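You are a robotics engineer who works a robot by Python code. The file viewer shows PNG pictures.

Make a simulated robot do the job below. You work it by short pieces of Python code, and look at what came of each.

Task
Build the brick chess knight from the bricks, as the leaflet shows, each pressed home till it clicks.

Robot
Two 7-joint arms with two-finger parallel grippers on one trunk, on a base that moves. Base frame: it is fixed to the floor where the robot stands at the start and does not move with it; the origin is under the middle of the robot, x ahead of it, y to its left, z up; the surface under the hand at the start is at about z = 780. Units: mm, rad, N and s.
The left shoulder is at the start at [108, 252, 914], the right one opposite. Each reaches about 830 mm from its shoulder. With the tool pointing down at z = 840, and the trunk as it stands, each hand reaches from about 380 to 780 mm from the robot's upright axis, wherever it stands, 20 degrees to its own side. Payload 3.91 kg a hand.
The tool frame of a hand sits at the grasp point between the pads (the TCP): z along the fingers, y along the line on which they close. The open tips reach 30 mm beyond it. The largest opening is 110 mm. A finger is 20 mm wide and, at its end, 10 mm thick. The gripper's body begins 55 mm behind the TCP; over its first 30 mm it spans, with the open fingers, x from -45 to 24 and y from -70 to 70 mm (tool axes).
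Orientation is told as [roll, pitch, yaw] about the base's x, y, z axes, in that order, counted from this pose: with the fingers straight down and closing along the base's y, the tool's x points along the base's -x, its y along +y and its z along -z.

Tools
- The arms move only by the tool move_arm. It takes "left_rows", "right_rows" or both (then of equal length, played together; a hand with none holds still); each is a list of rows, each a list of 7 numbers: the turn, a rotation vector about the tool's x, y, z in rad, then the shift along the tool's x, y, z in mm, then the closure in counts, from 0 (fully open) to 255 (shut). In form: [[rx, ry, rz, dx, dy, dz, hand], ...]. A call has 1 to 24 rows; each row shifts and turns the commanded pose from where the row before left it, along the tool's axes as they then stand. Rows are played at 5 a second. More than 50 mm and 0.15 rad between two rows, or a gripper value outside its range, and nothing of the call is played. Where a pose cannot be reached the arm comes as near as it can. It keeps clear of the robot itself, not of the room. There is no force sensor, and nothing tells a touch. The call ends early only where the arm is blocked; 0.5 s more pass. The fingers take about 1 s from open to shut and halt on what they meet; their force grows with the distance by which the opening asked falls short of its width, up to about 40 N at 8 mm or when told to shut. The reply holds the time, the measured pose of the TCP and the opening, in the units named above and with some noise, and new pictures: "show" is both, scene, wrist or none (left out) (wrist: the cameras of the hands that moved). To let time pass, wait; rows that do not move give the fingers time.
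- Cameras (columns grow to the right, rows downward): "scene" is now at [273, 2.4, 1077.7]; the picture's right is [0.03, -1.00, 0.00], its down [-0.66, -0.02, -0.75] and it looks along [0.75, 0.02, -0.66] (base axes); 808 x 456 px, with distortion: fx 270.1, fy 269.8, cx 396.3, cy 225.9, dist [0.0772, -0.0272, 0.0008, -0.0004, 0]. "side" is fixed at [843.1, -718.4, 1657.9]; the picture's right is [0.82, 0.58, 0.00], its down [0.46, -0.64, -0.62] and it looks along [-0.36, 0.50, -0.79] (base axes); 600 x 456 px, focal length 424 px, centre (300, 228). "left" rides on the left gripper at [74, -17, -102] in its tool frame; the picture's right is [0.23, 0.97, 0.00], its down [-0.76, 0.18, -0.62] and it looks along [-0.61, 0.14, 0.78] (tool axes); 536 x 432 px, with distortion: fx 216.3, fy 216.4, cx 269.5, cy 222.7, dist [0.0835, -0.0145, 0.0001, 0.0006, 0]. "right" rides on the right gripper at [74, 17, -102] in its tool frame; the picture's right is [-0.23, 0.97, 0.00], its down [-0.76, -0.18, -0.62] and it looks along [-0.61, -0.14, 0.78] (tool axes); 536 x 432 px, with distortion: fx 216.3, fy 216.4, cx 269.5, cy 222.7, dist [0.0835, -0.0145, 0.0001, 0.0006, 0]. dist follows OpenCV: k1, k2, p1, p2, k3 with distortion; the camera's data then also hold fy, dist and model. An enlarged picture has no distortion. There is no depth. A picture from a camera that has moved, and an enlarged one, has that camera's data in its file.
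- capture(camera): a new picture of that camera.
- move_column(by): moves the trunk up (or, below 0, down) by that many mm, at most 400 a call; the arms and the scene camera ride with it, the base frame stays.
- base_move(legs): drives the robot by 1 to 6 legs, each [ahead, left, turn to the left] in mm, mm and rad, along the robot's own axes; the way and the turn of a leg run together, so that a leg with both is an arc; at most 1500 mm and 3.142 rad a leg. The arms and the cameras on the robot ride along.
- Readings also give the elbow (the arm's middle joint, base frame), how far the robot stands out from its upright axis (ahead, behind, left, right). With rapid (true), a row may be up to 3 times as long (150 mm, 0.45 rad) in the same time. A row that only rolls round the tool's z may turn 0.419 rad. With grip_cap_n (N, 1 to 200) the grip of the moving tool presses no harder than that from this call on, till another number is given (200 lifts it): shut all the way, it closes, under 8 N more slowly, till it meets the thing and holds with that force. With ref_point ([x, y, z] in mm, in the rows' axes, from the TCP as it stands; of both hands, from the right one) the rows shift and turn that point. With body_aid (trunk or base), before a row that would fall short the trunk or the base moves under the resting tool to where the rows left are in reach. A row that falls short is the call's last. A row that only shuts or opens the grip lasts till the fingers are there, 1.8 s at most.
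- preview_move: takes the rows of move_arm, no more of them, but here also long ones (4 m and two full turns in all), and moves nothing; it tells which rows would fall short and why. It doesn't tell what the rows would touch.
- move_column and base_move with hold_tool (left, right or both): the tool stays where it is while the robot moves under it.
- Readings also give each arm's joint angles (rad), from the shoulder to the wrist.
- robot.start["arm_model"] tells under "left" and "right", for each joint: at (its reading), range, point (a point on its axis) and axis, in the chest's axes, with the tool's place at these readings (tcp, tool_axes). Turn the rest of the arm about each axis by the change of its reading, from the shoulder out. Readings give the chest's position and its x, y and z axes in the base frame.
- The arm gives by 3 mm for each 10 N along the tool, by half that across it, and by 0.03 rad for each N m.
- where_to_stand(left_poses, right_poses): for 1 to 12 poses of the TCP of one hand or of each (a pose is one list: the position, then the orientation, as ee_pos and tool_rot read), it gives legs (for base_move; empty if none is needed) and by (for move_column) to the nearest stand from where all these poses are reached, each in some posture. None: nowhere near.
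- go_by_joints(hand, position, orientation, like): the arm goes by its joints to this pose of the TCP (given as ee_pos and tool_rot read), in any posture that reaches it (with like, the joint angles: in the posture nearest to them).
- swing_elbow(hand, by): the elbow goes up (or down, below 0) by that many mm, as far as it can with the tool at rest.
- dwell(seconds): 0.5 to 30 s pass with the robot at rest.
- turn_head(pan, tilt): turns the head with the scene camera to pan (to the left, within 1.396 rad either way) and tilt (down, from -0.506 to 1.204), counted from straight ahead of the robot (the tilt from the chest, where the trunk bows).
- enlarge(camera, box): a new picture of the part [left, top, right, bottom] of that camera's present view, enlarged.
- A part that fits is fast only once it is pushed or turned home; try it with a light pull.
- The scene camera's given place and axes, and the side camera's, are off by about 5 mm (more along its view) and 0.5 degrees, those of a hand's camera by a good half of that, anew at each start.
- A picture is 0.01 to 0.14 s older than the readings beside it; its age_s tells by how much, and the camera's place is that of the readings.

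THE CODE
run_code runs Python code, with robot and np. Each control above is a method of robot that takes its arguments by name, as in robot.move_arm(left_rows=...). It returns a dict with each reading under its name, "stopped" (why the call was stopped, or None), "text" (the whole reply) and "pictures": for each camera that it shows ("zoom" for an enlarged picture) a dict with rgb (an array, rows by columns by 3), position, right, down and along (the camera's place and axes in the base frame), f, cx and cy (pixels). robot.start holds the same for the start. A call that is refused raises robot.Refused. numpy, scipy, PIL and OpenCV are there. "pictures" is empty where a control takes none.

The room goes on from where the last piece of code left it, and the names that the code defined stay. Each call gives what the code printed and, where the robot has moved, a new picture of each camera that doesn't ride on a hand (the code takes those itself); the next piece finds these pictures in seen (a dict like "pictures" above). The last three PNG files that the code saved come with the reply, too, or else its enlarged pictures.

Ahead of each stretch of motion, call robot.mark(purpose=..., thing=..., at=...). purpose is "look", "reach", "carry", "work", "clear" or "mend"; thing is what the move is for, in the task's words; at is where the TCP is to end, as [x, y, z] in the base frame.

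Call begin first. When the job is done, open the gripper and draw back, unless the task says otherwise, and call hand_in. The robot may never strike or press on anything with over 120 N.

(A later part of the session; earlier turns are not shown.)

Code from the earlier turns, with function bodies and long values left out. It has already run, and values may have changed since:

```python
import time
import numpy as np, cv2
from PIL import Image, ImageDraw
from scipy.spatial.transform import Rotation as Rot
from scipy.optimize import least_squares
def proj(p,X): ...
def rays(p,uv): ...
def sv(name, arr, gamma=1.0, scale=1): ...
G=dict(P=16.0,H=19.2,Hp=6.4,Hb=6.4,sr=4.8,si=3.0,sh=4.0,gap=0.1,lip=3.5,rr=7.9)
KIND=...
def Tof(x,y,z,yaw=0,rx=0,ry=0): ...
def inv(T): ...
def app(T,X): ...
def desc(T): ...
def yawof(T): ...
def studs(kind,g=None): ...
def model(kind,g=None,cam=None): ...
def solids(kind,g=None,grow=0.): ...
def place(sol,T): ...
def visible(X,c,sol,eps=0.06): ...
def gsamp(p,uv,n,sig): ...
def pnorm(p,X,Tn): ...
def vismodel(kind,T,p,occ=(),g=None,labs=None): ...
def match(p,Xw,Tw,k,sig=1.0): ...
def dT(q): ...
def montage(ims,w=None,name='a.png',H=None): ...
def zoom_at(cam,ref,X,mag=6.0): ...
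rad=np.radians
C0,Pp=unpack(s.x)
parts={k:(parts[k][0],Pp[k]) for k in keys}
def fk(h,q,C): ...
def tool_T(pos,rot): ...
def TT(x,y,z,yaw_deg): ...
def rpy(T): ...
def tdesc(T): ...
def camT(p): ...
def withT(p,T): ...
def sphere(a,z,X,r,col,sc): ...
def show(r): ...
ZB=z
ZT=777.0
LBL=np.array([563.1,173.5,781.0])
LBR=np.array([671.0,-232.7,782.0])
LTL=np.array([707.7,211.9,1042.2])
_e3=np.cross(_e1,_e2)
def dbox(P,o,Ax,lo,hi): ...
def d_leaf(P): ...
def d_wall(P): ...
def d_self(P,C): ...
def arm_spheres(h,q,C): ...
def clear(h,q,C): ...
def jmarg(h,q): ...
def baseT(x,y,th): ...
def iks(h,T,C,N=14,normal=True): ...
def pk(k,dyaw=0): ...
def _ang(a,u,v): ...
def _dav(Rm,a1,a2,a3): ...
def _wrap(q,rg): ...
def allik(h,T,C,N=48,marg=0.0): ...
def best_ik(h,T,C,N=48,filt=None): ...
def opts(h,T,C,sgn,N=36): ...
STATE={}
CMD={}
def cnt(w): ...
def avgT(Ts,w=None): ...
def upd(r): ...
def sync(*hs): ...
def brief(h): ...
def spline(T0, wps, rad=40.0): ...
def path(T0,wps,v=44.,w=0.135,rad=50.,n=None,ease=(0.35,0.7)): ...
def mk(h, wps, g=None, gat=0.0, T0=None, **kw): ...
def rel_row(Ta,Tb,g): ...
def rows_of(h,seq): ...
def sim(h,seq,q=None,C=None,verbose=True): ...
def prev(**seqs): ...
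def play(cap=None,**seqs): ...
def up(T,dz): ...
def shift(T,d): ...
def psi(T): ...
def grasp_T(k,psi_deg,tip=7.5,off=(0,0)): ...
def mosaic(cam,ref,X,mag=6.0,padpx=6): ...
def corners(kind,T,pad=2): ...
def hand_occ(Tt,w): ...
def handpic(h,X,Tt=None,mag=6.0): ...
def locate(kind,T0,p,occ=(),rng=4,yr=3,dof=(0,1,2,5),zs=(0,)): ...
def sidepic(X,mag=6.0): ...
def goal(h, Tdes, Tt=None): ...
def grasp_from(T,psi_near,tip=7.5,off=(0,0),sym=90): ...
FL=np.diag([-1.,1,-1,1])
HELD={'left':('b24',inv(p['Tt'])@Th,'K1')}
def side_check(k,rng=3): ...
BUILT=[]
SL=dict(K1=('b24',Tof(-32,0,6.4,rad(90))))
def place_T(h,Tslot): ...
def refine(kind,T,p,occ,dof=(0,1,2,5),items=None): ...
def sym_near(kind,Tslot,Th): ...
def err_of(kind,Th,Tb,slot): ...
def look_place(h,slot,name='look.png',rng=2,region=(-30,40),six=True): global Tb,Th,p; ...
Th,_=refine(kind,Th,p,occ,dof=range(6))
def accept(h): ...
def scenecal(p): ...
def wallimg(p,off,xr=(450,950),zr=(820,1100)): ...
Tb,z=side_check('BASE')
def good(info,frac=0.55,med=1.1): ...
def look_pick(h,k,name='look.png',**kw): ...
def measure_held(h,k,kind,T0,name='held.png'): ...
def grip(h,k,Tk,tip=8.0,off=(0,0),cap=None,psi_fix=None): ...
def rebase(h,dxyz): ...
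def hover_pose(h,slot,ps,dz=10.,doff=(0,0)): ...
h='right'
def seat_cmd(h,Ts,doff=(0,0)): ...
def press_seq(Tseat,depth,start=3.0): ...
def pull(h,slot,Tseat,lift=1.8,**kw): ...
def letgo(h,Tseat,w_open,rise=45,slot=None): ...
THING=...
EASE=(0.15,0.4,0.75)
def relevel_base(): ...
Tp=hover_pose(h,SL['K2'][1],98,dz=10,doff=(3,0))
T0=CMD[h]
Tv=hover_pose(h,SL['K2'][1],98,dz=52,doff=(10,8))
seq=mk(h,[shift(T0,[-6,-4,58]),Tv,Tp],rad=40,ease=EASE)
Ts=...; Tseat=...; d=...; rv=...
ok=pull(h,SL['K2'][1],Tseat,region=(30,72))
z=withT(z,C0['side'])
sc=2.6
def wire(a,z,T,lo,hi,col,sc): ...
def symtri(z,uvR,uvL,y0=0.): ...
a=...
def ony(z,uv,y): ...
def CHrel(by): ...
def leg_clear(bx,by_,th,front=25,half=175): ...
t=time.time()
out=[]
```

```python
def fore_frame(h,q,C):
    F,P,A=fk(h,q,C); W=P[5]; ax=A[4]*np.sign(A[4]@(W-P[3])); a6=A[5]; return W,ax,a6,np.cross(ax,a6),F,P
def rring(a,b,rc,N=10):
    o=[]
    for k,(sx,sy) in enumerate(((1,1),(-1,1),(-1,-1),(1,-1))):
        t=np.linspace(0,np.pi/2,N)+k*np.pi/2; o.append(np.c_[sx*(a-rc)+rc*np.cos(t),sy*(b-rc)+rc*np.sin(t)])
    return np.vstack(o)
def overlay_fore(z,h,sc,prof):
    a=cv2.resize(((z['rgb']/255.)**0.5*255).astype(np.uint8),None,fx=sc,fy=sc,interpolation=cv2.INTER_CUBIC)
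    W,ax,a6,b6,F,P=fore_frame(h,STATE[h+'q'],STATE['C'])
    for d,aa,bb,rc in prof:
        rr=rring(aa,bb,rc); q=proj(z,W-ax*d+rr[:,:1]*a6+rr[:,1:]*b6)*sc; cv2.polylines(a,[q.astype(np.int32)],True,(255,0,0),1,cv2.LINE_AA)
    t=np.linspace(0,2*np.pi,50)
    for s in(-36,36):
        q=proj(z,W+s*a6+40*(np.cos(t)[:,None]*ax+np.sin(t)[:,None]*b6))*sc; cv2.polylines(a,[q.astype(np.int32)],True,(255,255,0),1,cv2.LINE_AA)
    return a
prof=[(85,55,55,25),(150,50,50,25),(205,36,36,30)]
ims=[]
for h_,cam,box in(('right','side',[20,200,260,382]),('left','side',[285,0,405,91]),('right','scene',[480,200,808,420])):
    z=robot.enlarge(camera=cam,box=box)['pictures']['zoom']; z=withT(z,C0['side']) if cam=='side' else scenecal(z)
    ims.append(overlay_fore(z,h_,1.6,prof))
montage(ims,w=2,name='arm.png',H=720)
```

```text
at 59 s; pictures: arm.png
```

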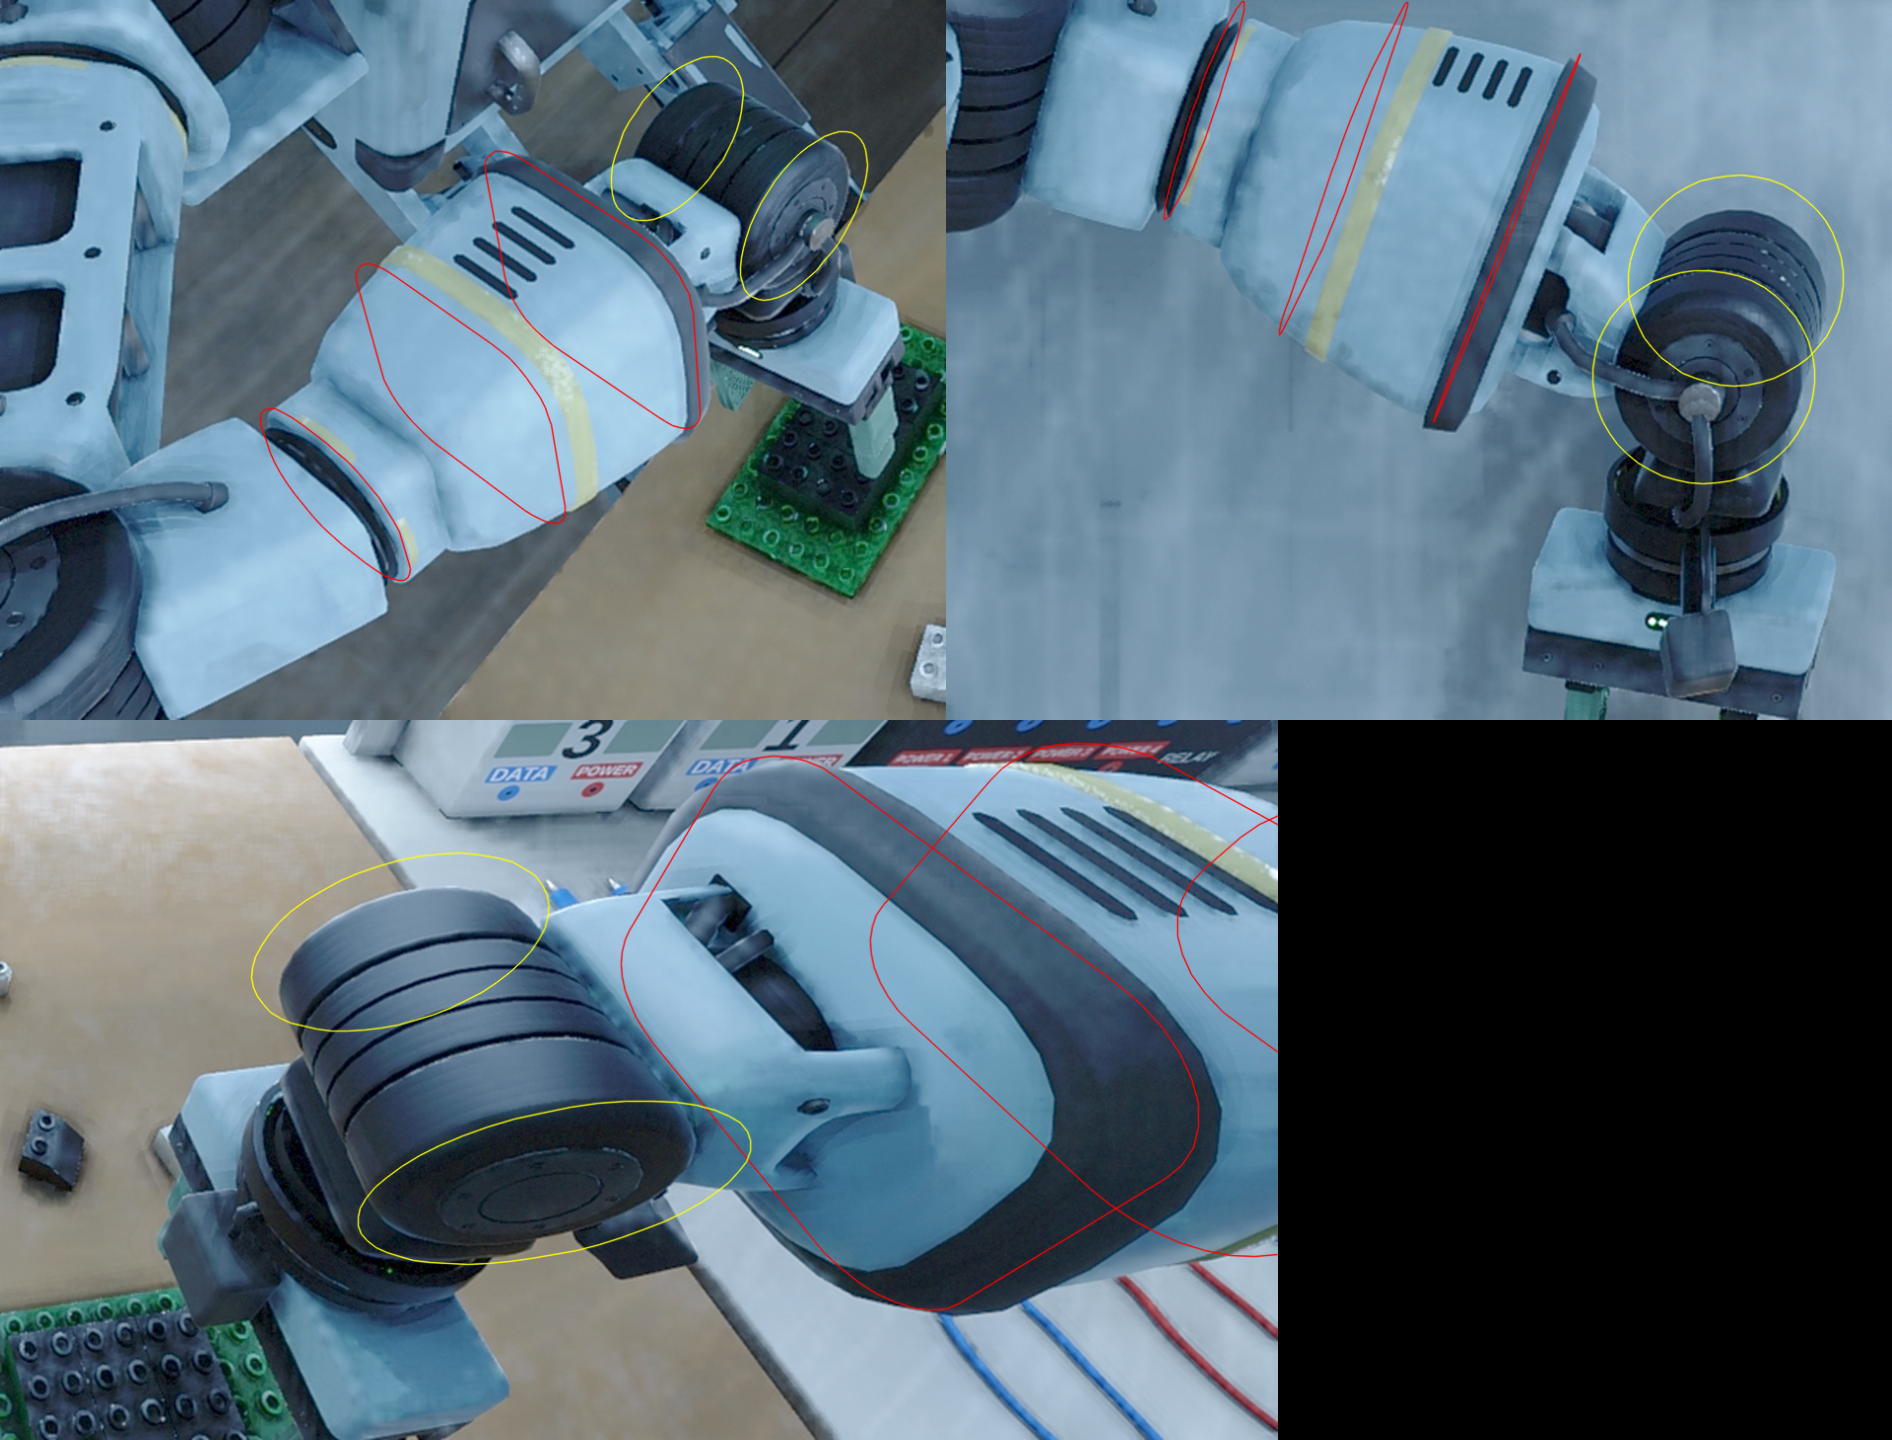

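```python
lib8 = r'''
LTR=LTL+LBR-LBL
_s=np.linspace(0,1,85)[:,None]; _s2=np.linspace(0,1,60)[:,None]
LPTS=np.vstack([LTL+(LTR-LTL)*_s,LBR+(LTR-LBR)*_s2,LBL+(LTL-LBL)*_s2]); LPTS=np.vstack([LPTS,LPTS-5*_e3])
_PD=[-37,-25,0,72,92,130,150,175,195,260]; _PH=[10,28,38,58,58,53,49,44,38,42]
def d_fore(Pn,h,q,C):
    W,ax,a6,b6,F,P=fore_frame(h,q,C); Q=Pn-W; d=-Q@ax; x=np.abs(Q@a6); y=np.abs(Q@b6)
    hw=np.interp(d,_PD,_PH); rc=0.5*hw; ex=np.maximum(x-(hw-rc),0); ey=np.maximum(y-(hw-rc),0)
    rad_=(np.hypot(ex,ey)-rc)*0.97; axd=np.maximum(np.maximum(-37-d,d-260),0)
    return np.where(axd>0,np.hypot(np.maximum(rad_,0),axd),rad_)
def clear(h,q,C):
    S,F,P=arm_spheres(h,q,C); X=S[:,:3]; r=S[:,3].copy()
    k=np.ones(len(S),bool); k[8:10]=False
    dl=(d_leaf(X)-r); dl[:7]+=15
    return dict(leaf=min(dl.min(),d_fore(LPTS,h,q,C).min()),wall=(d_wall(X)-r).min(),table=np.where(X[:,0]>300,X[:,2]-r-ZT,999)[:10].min(),self=(d_self(X[k],C)-r[k]).min())
'''
open('lib8.py','w').write(lib8); exec(lib8)
def leg_clear(bx,by_,th,front=-15,half=165):
    Pn=app(baseT(bx,by_,th),[[front,half-25,0],[front,-half+25,0],[front-25,half,0],[front-25,-half,0],[front-150,half+20,0],[front-150,-half-20,0]])
    return ((341-0.0826*Pn[:,1])-Pn[:,0]).min()
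def leanT(T,az,ang,tipz=30):
    # lean the tool about its tips so that the wrist moves toward azimuth az
    k=np.cross([0,0,1],[np.cos(rad(az)),np.sin(rad(az)),0]); Rm=Rot.from_rotvec(k*rad(ang)).as_matrix(); c=app(T,[0,0,tipz])[0]
    o=T.copy(); o[:3,:3]=Rm@T[:3,:3]; o[:3,3]=c+Rm@(T[:3,3]-c); return o
t=time.time(); out=[]
for hh,sg,ths,ys in(('left',1,(0,-0.3,-0.5,-0.7),(-300,-375,-450)),('right',-1,(0,0.3,0.5,0.7),(-50,25,100))):
  for by in(270,):
    for th in ths:
      for y in ys:
        x=max(xx for xx in range(100,420,5) if leg_clear(xx,y,th)>25)
        Cc=baseT(x,y,th)@CHrel(by); row=[]
        for k,ps in(('Y4',199),('W22b',209.6)):
            T=parts[k][1]; Tt=TT(T[0,3],T[1,3],810 if k=='Y4' else 816,ps); best=(-999,None)
            for q in allik(hh,Tt,Cc,48,0.04):
                if q[1]>1.5: continue
                c=clear(hh,q,Cc)
                if c['self']>10 and c['leaf']>best[0]: best=(c['leaf'],q)
            row.append(best)
        out.append((min(row[0][0],row[1][0]),hh,by,th,x,y,round(row[0][0]),round(row[1][0]),row[0][1]))
for o in sorted(out,key=lambda o:-o[0]): print(o[1:])
print(time.time()-t)
```

```text
('right', 270, 0.7, 235, 100, 23, 20, array([ 2.25,  0.33,  2.51,  1.53, -2.09, -0.61,  2.06]))
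('right', 270, 0.7, 240, 25, 16, 16, array([ 2.21,  0.14,  2.51,  1.54, -2.02, -0.65,  2.18]))
('right', 270, 0.5, 260, 100, 16, 14, array([ 2.19,  0.03,  2.52,  1.48, -2.03, -0.68,  2.13]))
('left', 270, -0.3, 300, -300, 14, 14, array([ 2.14,  0.83, -2.45,  1.47,  1.81, -0.84, -2.01]))
('left', 270, -0.7, 260, -450, 18, 13, array([ 2.63,  1.04,  2.51,  1.4 ,  0.09,  0.49, -0.2 ]))
('left', 270, -0.5, 275, -300, 13, 14, array([ 2.2 ,  1.15, -2.48,  1.55,  1.71, -0.87, -2.  ]))
('left', 270, -0.7, 255, -375, 18, 11, array([ 2.4 ,  0.73,  2.51,  1.52,  0.73,  0.5 , -0.52]))
('left', 270, -0.7, 250, -300, 15, 10, array([ 2.31,  0.49,  2.51,  1.58,  0.99,  0.54, -0.55]))
('right', 270, 0.5, 270, 25, 8, 10, array([ 2.17, -0.16,  2.5 ,  1.48, -1.97, -0.72,  2.27]))
('right', 270, 0.3, 290, 100, 8, 8, array([ 2.14, -0.24,  2.5 ,  1.41, -2.  , -0.75,  2.22]))
('right', 270, 0.7, 250, -50, 8, 10, array([ 2.18, -0.03,  2.51,  1.51, -1.99, -0.69,  2.34]))
('left', 270, 0, 340, -300, 9, 6, array([ 2.08,  0.41, -2.41,  1.31,  1.96, -0.85, -2.1 ]))
('left', 270, -0.5, 280, -375, 9, 5, array([ 2.21,  0.3 ,  2.45,  1.52,  1.14,  0.67, -0.67]))
('left', 270, -0.5, 285, -450, 12, 4, array([ 2.26,  0.54,  2.49,  1.43,  0.92,  0.63, -0.67]))
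('left', 270, -0.3, 305, -375, 2, 6, array([ 2.12,  1.02, -2.4 ,  1.46,  1.76, -0.88, -2.16]))
('left', 270, 0, 350, -375, 2, 3, array([ 2.09,  0.58, -2.4 ,  1.35,  1.9 , -0.86, -2.21]))
('right', 270, 0.5, 275, -50, 3, 1, array([ 2.12,  0.61, -2.46,  1.4 , -1.23,  0.82,  0.77]))
('right', 270, 0.3, 295, 25, -2, 1, array([ 2.12,  0.48, -2.46,  1.36, -1.18,  0.81,  0.63]))
('left', 270, -0.3, 310, -450, 6, -3, array([ 2.17,  0.22,  2.48,  1.4 ,  1.05,  0.71, -0.66]))
('left', 270, 0, 355, -450, -4, -2, array([ 2.1 , -0.16,  2.44,  1.3 ,  1.12,  0.81, -0.57]))
('right', 270, 0.3, 300, -50, -1, -4, array([ 2.09,  0.29, -2.46,  1.25, -1.09,  0.83,  0.68]))
('right', 270, 0, 310, 100, -16, -11, array([ 2.03,  0.21, -2.41,  1.09, -1.04,  0.89,  0.33]))
('right', 270, 0, 315, 25, -16, -20, array([ 2.02,  0.03, -2.45,  1.  , -0.96,  0.9 ,  0.4 ]))
('right', 270, 0, 320, -50, -21, -20, array([ 1.98, -0.16, -2.47,  0.83, -0.87,  0.96,  0.42]))
8.733890295028687
at 59 s; pictures: none, as the robot has not moved
```

```python
h='left'; THING='first yellow 2x3 plate'
relevel_base()
Tk,p=look_pick(h,'Y3')
if p['ok']:
    Td=grasp_from(Tk,psi(STATE[h]),tip=1.6); Tc=goal(h,Td); print(tdesc(Tc))
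    robot.mark(purpose='reach',thing=THING,at=[float(v) for v in np.round(Td[:3,3])])
    sr=mk('right',[TT(545,-625,895,113)],g=cnt(48),ease=EASE); sim('right',sr)
    sl=mk(h,[up(Tc,14),up(Tc,1.0)],v=8,rad=6,ease=(0.3,0.7),n=len(sr))
    play(left=sl,right=sr)
    parts['Y3']=('p23',Tk)
    Tk,p=look_pick(h,'Y3'); print('in tool',desc(inv(p['Tt']@FL)@Tk))
```

```text
Y3 xyz [351.76 390.48 778.86]  rx 0.00 ry 0.00 yaw 107.67 deg {'n': 384, 'N': 426, 'med': 0.35, 's': 0.151} | moved [ 0.1 -1.2  1. ]
[352.13 391.12 810.83] rpy [  0.13   0.05 107.68]
 sim right rows 8 err 0.0 jm 0.15 {'leaf': 298, 'wall': 524, 'table': 244, 'self': 114} q [ 2.28  1.17 -1.89  2.13  1.57 -1.42 -1.03] el [ 342. -853. 1131.]
left t=60.7 stop=None [351.91 389.44 811.27] rpy [ -0.12  -0.06 107.62] w=46.1 | vs cmd [1.5 0.7 0.6] [ 0.25 -0.12  0.07] | q [ 2.05  1.97 -1.87  1.63 -1.58  1.24 -1.6 ] el [  86.  262. 1104.] | clr {'wall': 20}
right t=60.7 stop=None [ 545.46 -625.32  895.37] rpy [  0.11   0.03 112.86] w=48.3 | vs cmd [ 0.5 -0.3 -0.4] [-0.11  0.03  0.14] | q [ 2.27  1.18 -1.86  2.13  1.57 -1.44 -1.03] el [ 343. -851. 1127.] | clr {}
Y3 xyz [351.66 389.74 778.57]  rx 0.00 ry 0.00 yaw 107.65 deg {'n': 387, 'N': 426, 'med': 0.33, 's': 0.15} | moved [-0.1 -0.7 -0.3]
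in tool xyz [  0.33   0.21 -32.71]  rx 0.12 ry 0.06 yaw 0.03 deg
at 61 s; pictures: scene, side, look.png
```

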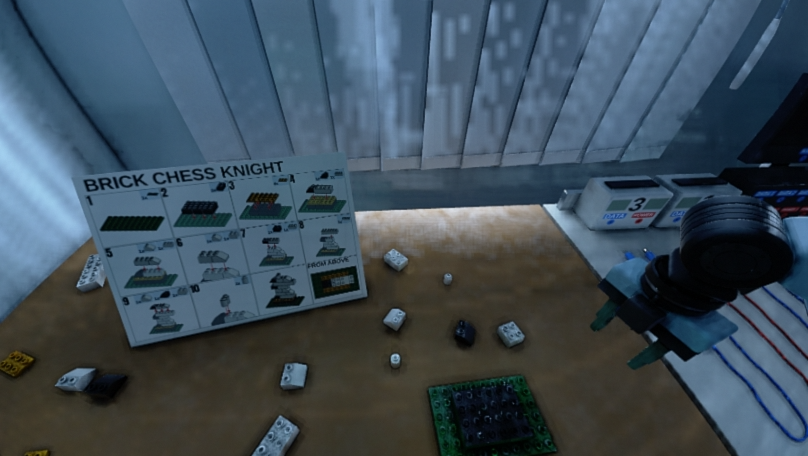

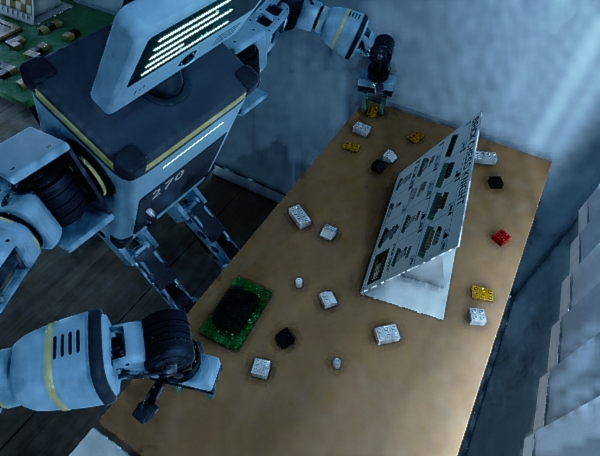

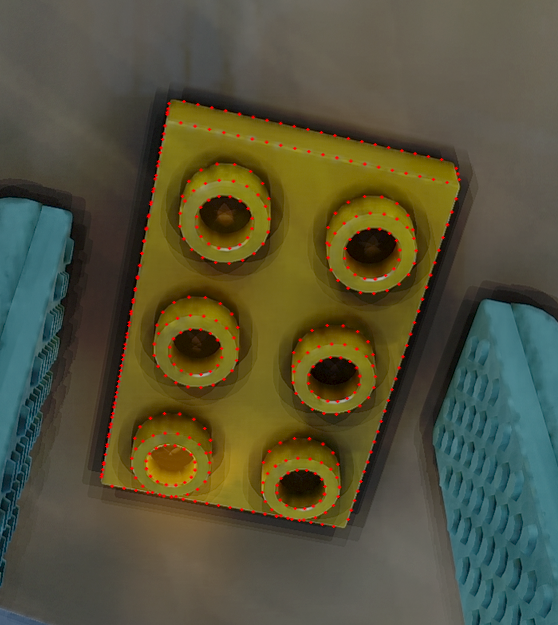

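```python
Tc=up(CMD[h],-0.6)
play(left=[(Tc,cnt(46)),(Tc,255)])
ok=measure_held(h,'Y3','p23',Tk)
ZY=25.6
SL['Y3']=('p23',Tof(-24,-16,ZY)); SL['Y4']=('p23',Tof(24,-16,ZY)); SL['Y1']=('p23',Tof(-24,16,ZY)); SL['Y2']=('p23',Tof(24,16,ZY))
Tp=hover_pose(h,SL['Y3'][1],98,dz=10); Tv=hover_pose(h,SL['Y3'][1],98,dz=50,doff=(-15,3)); T0=CMD[h]; print(tdesc(Tp))
seq=mk(h,[shift(T0,[3,-12,62]),TT(490,150,885,103),TT(500,-150,890,100),Tv,Tp],rad=60,ease=EASE); sim(h,seq)
```

```text
left t=61.4 stop=None [351.88 389.53 811.33] rpy [ -0.12  -0.06 107.62] w=30.6 | vs cmd [ 1.4  0.7 -0.1] [ 0.25 -0.11  0.07] | q [ 2.05  1.97 -1.87  1.63 -1.58  1.24 -1.6 ] el [  86.  262. 1104.] | clr {'wall': 20}
held {'n': 311, 'N': 362, 'med': 0.44, 's': 0.144} in tool xyz [  0.03  -0.02 -32.44]  rx 0.12 ry 0.06 yaw -0.26 deg
[ 446.57 -413.82  846.74] rpy [ 0.    0.   99.27]
 sim left rows 24 err 0.0 jm 0.18 {'leaf': 96, 'wall': 19, 'table': 176, 'self': 95} q [ 1.96 -0.09 -1.69  1.79 -1.71  1.49  0.49] el [ 517. -115. 1065.]
at 61 s; pictures: scene, side, held.png
```

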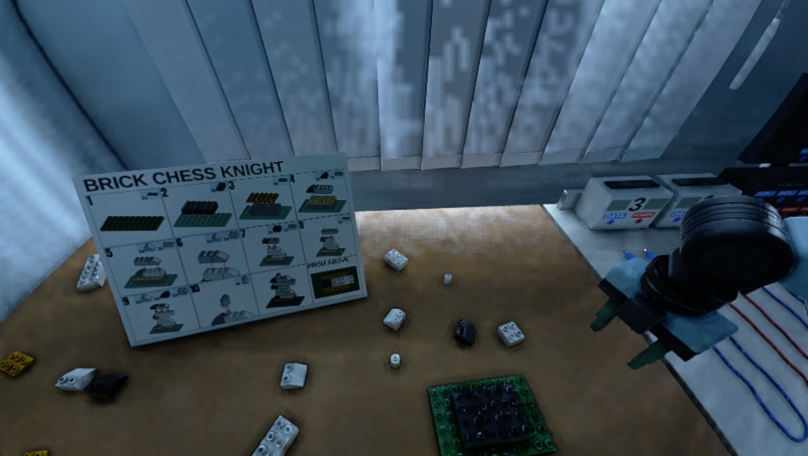

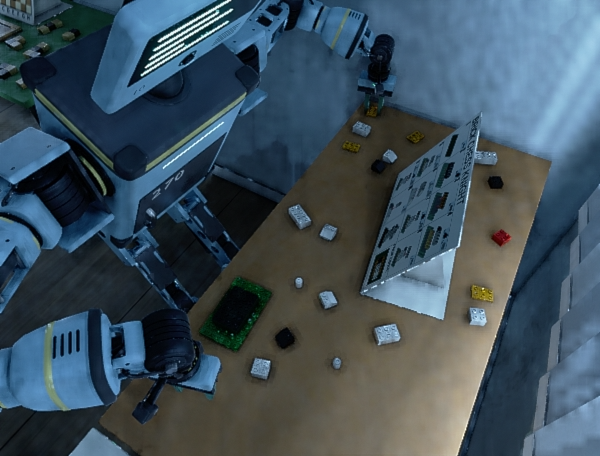

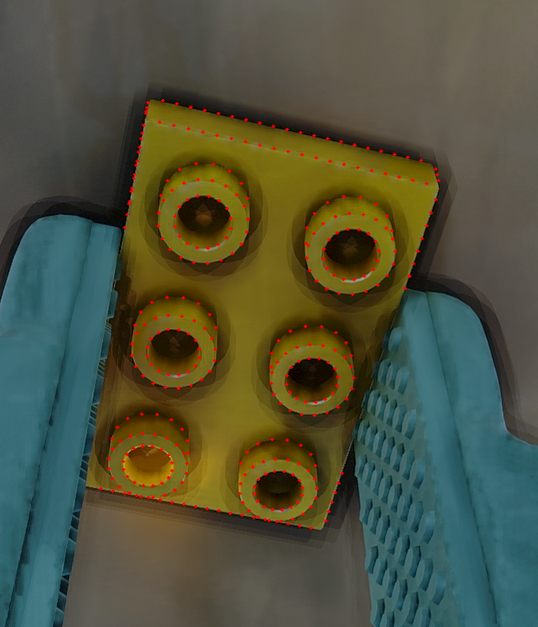

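```python
lib9 = r'''
def asm_items(): return [('base',np.eye(4))]+[(k,T) for k,T,_ in BUILT]
def covered(kind,T,items):
    # studs of (kind,T) that sit inside another brick
    n,m,hk=KIND[kind]; S=app(T,[[x,y,G[hk]+2] for x,y in studs(kind)]); c=np.zeros(len(S),bool)
    for k2,T2 in items:
        n2,m2,h2=KIND[k2]; Q=app(inv(T2),S); c|=(np.abs(Q[:,0])<n2*8)&(np.abs(Q[:,1])<m2*8)&(Q[:,2]>0)&(Q[:,2]<5)
    return c
def asm_solids(items,grow=0.):
    out=[]
    for kind,T in items:
        S=solids(kind,grow=grow); c=covered(kind,T,items); out+=place([S[0]]+[s for s,cc in zip(S[1:],c) if not cc],T)
    return out
def asm_points(items,TB,p,occ,labs,g=None):
    c=np.array(p['position'],float); sol=place(asm_solids(items),TB)+list(occ); h,w=p['rgb'].shape[:2]; O=[]
    for j,(kind,T) in enumerate(items):
        X,Tn,lab=model(kind,g,app(inv(TB@T),c)[0]); k=np.isin(lab,labs); X=app(T,X[k]); Tn=Tn[k]@T[:3,:3].T; lab=lab[k]
        uv=proj(p,app(TB,X)); v=(uv[:,0]>5)&(uv[:,0]<w-6)&(uv[:,1]>5)&(uv[:,1]<h-6); X,Tn,lab=X[v],Tn[v],lab[v]
        if len(X)==0: continue
        v=visible(app(TB,X),c,sol); O.append((X[v],Tn[v],lab[v],np.full(v.sum(),j)))
    return [np.concatenate([o[i] for o in O]) for i in range(4)]
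def pts_coarse(X,Tn,T,p,rng,zs,yr,sig=2.5):
    if len(X)>450:
        k=np.random.RandomState(0).choice(len(X),450,replace=False); X=X[k];Tn=Tn[k]
    best=(-1,None); d=np.arange(-rng,rng+1e-6,0.5); DX,DY=[q.ravel() for q in np.meshgrid(d,d)]
    for dz in zs:
      for yw in np.radians(np.arange(-yr,yr+1e-6,1.0)):
        T1=T@Tof(0,0,dz,yw); Xw=app(T1,X); uv,n=pnorm(p,Xw,Tn@T1[:3,:3].T); off=DX[:,None]*T[:3,0]+DY[:,None]*T[:3,1]
        U=proj(p,(Xw[None]+off[:,None]).reshape(-1,3)).reshape(len(DX),len(X),2); s=np.sqrt(gsamp(p,U,n[None],sig)).mean(1); i=s.argmax()
        if s[i]>best[0]: T2=T1.copy(); T2[:3,3]+=off[i]; best=(s[i],T2)
    return best[1],best[0]
def pts_fit(X,Tn,lab,T,p,ks=(6,4,2.5,2),dof=range(6),prior=None,sig=1.3):
    dof=list(dof); Rn=np.cross(Tn,[0,0,1.]); c0=X.mean(0); TC=Tof(*c0); T00=T.copy(); dr=np.zeros(2)
    for k in ks:
        X1=X+Rn*(dr[0]*(lab==0)+dr[1]*(lab==1))[:,None]
        m,n,w=match(p,app(T,X1),Tn@T[:3,:3].T,k,sig); w=w*np.where(lab>1,0.5,1.0)
        def mkT(z):
            q=np.zeros(6); q[dof]=z[:-2]; q[3:]/=30; return T@TC@dT(q)@inv(TC)
        def res(z):
            X2=X1+Rn*(z[-2]*(lab==0)+z[-1]*(lab==1))[:,None]; T1=mkT(z)
            o=[w*((proj(p,app(T1,X2))-m)*n).sum(1),(dr+z[-2:])*3]
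            if prior: o.append(np.degrees(Rot.from_matrix((inv(T00)@T1)[:3,:3]).as_rotvec()[:2])/prior)
            return np.concatenate(o)
        s=least_squares(res,np.zeros(len(dof)+2),loss='cauchy',f_scale=0.6); T=mkT(s.x); dr=dr+s.x[-2:]
    r=s.fun[:len(w)][w>0.2]/w[w>0.2]
    return T,dict(n=len(r),N=len(w),med=round(float(np.median(np.abs(r))),2))
def locate_asm(TB,p,occ,rng=3,items=None,zs=(-1.5,0,1.5),yr=1,zmin=-1e9):
    items=items or asm_items()
    X,Tn,lab,j=asm_points(items,TB,p,occ,(0,1,3)); k=X[:,2]>zmin
    T,s=pts_coarse(X[k],Tn[k],TB,p,rng,zs,yr)
    X,Tn,lab,j=asm_points(items,T,p,occ,(0,1,3)); k=X[:,2]>zmin; X,Tn,lab,j=X[k],Tn[k],lab[k],j[k]
    T,info=pts_fit(X,Tn,lab,T,p,ks=(6,4),dof=(0,1,2,5))
    k=(lab<2) if (lab<2).sum()>200 else np.ones(len(lab),bool)
    T,info=pts_fit(X[k],Tn[k],lab[k],T,p,ks=(3,2.5,2),prior=0.5); info['s']=round(float(s),3)
    return T,info
def draw_asm(p,Tb,occ,extra=(),name='look.png',scale=1,items=None):
    a=((p['rgb']/255.)**0.6*255).astype(np.uint8); a=cv2.resize(a,None,fx=scale,fy=scale,interpolation=cv2.INTER_CUBIC); items=items or asm_items()
    oc=list(occ)+[s for k,T in extra for s in place(solids(k),T)]
    X,Tn,lab,j=asm_points(items,Tb,p,oc,(0,1,3,4,5)); L=[(proj(p,app(Tb,X)),(0,255,255))]
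    for k,T in extra:
        X,Tn,lab,v=vismodel(k,T,p,list(occ)+place(asm_solids(items),Tb)); L.append((proj(p,app(T,X[v])),(255,0,0)))
    for uv,col in L:
        for q in (uv+0.5)*scale-0.5: cv2.circle(a,(int(round(q[0]*8)),int(round(q[1]*8))),8,col,-1,cv2.LINE_AA,3)
    if name: Image.fromarray(a).save(name)
    return a
def fit_part(kind,T0,p,occ,rng=2,zs=(-1,0,1,2),yr=1,six=True):
    T,info=locate(kind,T0,p,occ,rng=rng,yr=yr,zs=zs)
    X,Tn,lab,v=vismodel(kind,T,p,occ,labs=(0,1) if len(studs(kind))>=6 else (0,1,3,4,5))
    dof=list(range(6)) if six else [0,1,2,5]
    if kind=='round': dof=[0,1,2]
    T,i2=pts_fit(X[v],Tn[v],lab[v],T,p,ks=(3,2.5,2),dof=dof,prior=0.7 if len(studs(kind))>=6 else 0.4); i2['s']=info['s']
    return T,i2
def look_place(h,slot,name='look.png',rng=3,region=None,six=True,zmin=-1e9):
    global Th,Tb,p,OKP
    Tt=STATE[h]; kind,Tin,nm=HELD[h]; TB=parts['BASE'][1]
    if region is None: X=app(TB@Tof(*slot[:3,3]),[[x,y,0] for x in(-40,40) for y in(-36,36)])
    elif len(region)==2: X=app(TB,[[x,y,10] for x in region for y in(-44,44)])
    else: X=app(TB,region)
    p=handpic(h,np.vstack([corners(kind,Tt@Tin,6),X])); occ=hand_occ(Tt,p['w'])
    Th,info=fit_part(kind,Tt@Tin,p,occ,six=six); print('held',info,'slip',desc(inv(Tt@Tin)@Th))
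    Tb,i2=locate_asm(TB,p,occ+place(solids(kind,grow=0.6),Th),rng=rng,zmin=zmin); print('build',desc(Tb),i2)
    Ts,d,rv=err_of(kind,Th,Tb,slot); print('ERR in plate frame',d,'rot deg',rv)
    OKP=good(info,0.5) and good(i2,0.5)
    draw_asm(p,Tb,occ,[(kind,Th)],name)
    return Ts,d,rv
'''
open('lib9.py','w').write(lib9); exec(lib9)
robot.mark(purpose='carry',thing=THING,at=[float(v) for v in np.round(up(Tp,-8)[:3,3])])
play(left=seq)
Ts,d,rv=look_place(h,SL['Y3'][1])
```

```text
left t=66.6 stop=None [ 446.97 -414.56  846.12] rpy [ 0.19  0.03 99.54] w=30.6 | vs cmd [ 0.8 -0.3  0.6] [-0.19  0.03 -0.27] | q [ 1.96 -0.09 -1.69  1.79 -1.71  1.49  0.49] el [ 516. -114. 1065.] | clr {}
held {'n': 197, 'N': 216, 'med': 0.32, 's': 0.157} slip xyz [ 0.15  0.   -0.21]  rx -0.12 ry -0.22 yaw -0.08 deg
build xyz [ 465.33 -435.69  778.49]  rx 0.00 ry -0.05 yaw -81.05 deg {'n': 490, 'N': 502, 'med': 0.46, 's': 0.129}
ERR in plate frame [0.14 1.07 9.4 ] rot deg [-0.2   0.17  0.25]
at 67 s; pictures: scene, side, look.png
```

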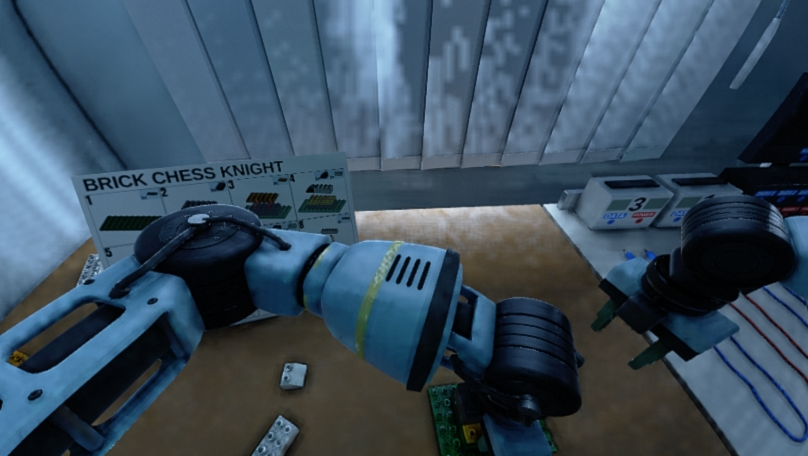

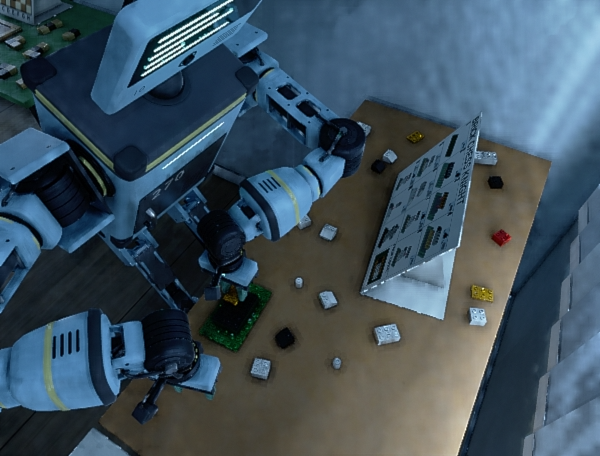

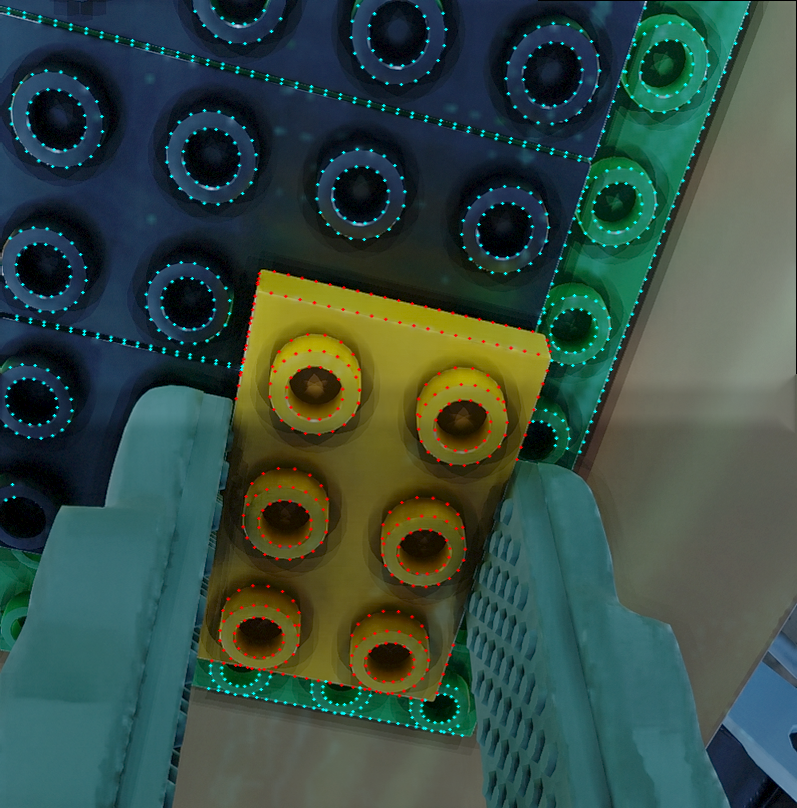

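```python
def align(h,slot,Ts,dz=5.4,doff=(0,0),**kw):
    accept(h); Tseat=seat_cmd(h,Ts,doff)
    play(**{h:mk(h,[up(Tseat,dz)],v=4,ease=())})
    return look_place(h,slot,rng=1.5,**kw)
Ts,d,rv=align(h,SL['Y3'][1],Ts)
if OKP and np.abs(d[:2]).max()<1.0 and np.abs(rv).max()<1.0:
    accept(h); Tseat=seat_cmd(h,Ts)
    robot.mark(purpose='work',thing=THING,at=[float(v) for v in np.round(Tseat[:3,3])])
    play(left=[(up(Tseat,z),255) for z in(4,1,-2,-5)])
    Ts,d,rv=look_place(h,SL['Y3'][1],rng=1.5)
```

```text
left t=67.4 stop=None [ 446.42 -413.99  843.07] rpy [-0.43  0.27 99.09] w=30.6 | vs cmd [ 0.4 -1.  -0.3] [ 0.23  0.1  -0.07] | q [ 1.96 -0.09 -1.7   1.79 -1.72  1.48  0.49] el [ 518. -115. 1063.] | clr {}
held {'n': 189, 'N': 216, 'med': 0.27, 's': 0.157} slip xyz [ 0.05  0.03 -0.1 ]  rx -0.04 ry -0.04 yaw -0.01 deg
build xyz [ 466.24 -434.99  778.68]  rx 0.12 ry -0.13 yaw -80.98 deg {'n': 472, 'N': 487, 'med': 0.46, 's': 0.133}
ERR in plate frame [0.15 0.01 6.13] rot deg [ 0.35  0.06 -0.28]
left t=68.4 stop=None [ 446.22 -414.04  839.08] rpy [-0.3   0.28 99.18] w=30.6 | vs cmd [ 0.6 -0.6 -7.5] [0.45 0.05 0.12] | q [ 1.96 -0.1  -1.7   1.78 -1.73  1.48  0.49] el [ 516. -118. 1060.] | clr {}
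held {'n': 197, 'N': 216, 'med': 0.29, 's': 0.16} slip xyz [ 0.05  0.01 -0.04]  rx -0.01 ry -0.10 yaw 0.01 deg
build xyz [ 465.95 -435.1   777.73]  rx 0.07 ry -0.03 yaw -81.01 deg {'n': 498, 'N': 520, 'med': 0.39, 's': 0.13}
ERR in plate frame [ 0.   -0.01  3.  ] rot deg [ 0.28  0.06 -0.16]
at 68 s; pictures: scene, side, look.png
```

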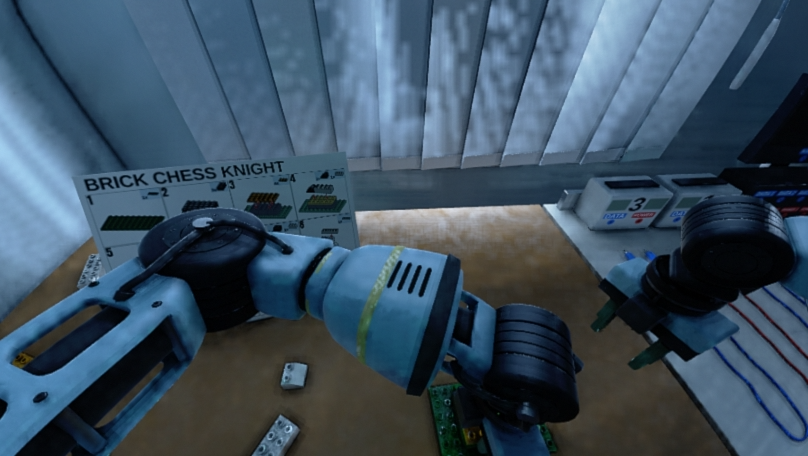

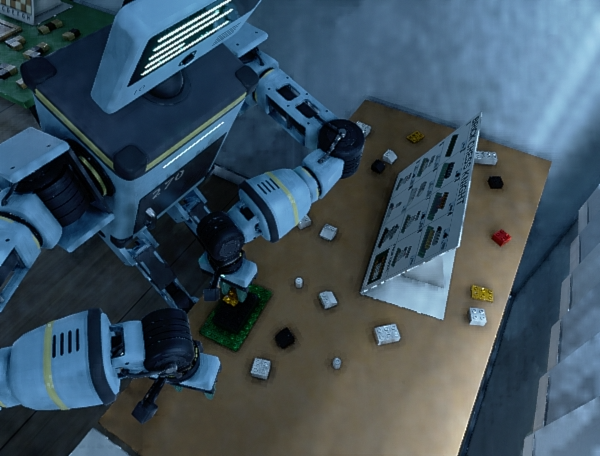

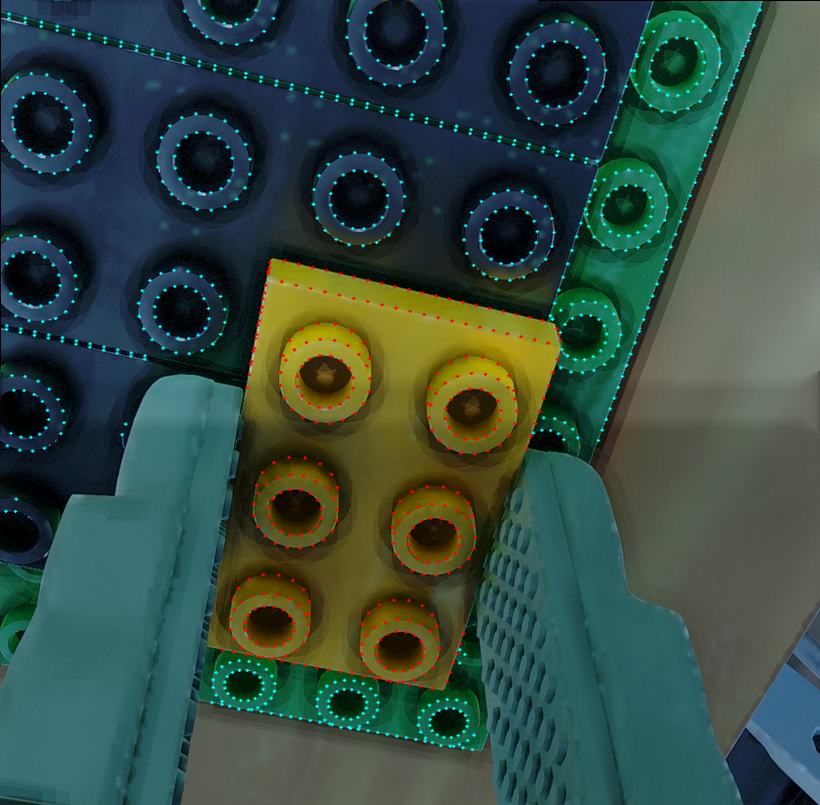

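```python
accept(h)
play(left=[(up(Tseat,z),255) for z in(-7.5,-9.5)])
Ts,d,rv=look_place(h,SL['Y3'][1],rng=1.5)
```

```text
left t=69.0 stop=None [ 446.07 -414.1   838.73] rpy [-0.59  0.25 99.11] w=30.5 | vs cmd [  0.7  -0.4 -11.6] [0.74 0.02 0.19] | q [ 1.96 -0.1  -1.71  1.78 -1.73  1.48  0.49] el [ 518. -118. 1063.] | clr {}
held {'n': 195, 'N': 216, 'med': 0.28, 's': 0.161} slip xyz [-0.11 -0.03  0.16]  rx 0.04 ry 0.13 yaw 0.03 deg
build xyz [ 465.91 -435.04  777.56]  rx 0.03 ry -0.01 yaw -81.06 deg {'n': 491, 'N': 519, 'med': 0.41, 's': 0.142}
ERR in plate frame [0.2  0.02 2.96] rot deg [ 0.57 -0.07 -0.14]
at 69 s; pictures: scene, side, look.png
```

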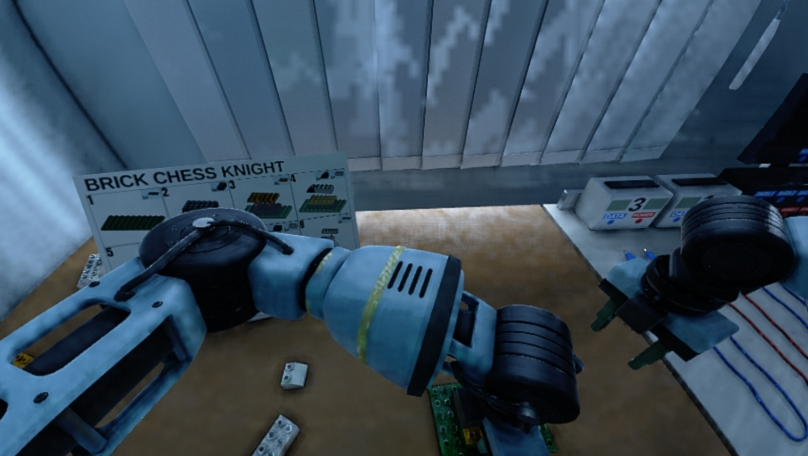

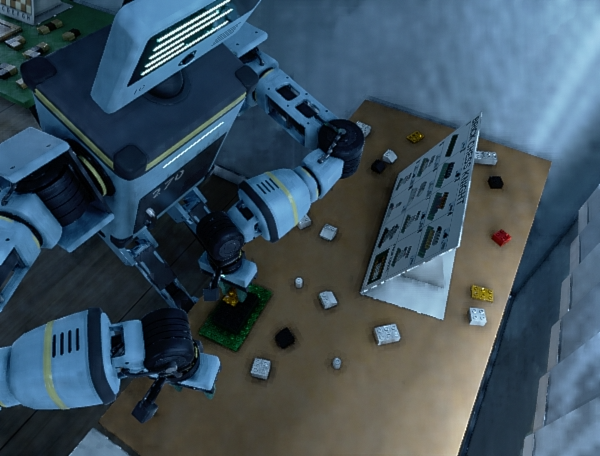

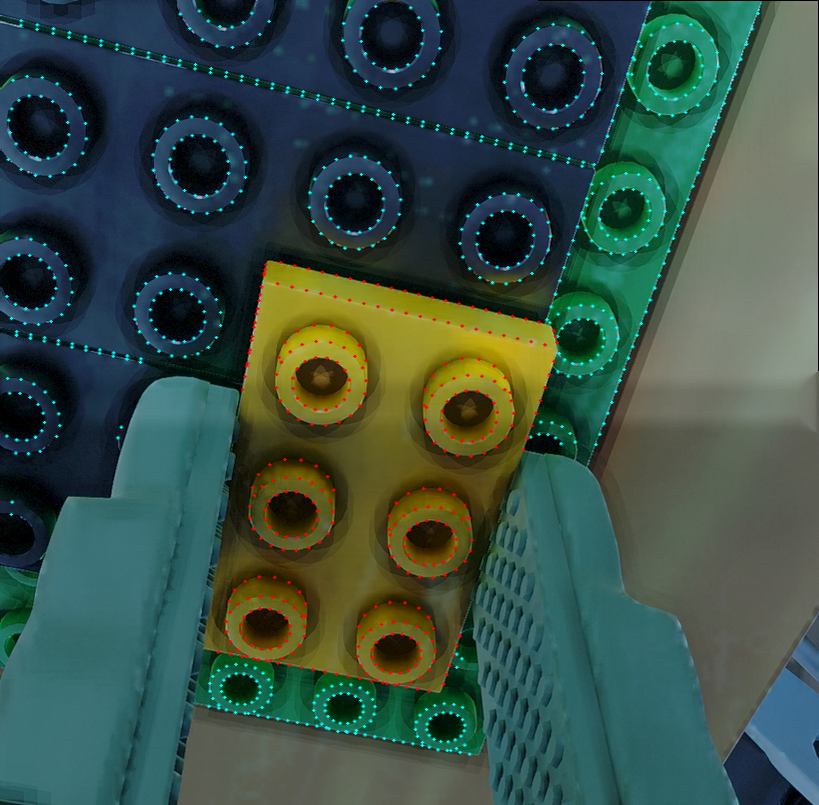

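```python
accept(h)
Xc=app(Tb@SL['Y3'][1],[0,8,0])[0]
raw=robot.capture(camera='side')['pictures']['side']; zd=withT(zoom_at('side',withT(raw,C0['side']),Xc,9),C0['side'])
raw=robot.capture(camera='scene')['pictures']['scene']; zs=scenecal(zoom_at('scene',scenecal(raw),Xc,8))
sv('a.png',zd['rgb'],0.5,2); sv('b.png',zs['rgb'],0.5,1.6)
```

```text
at 69 s; pictures: a.png, b.png
```

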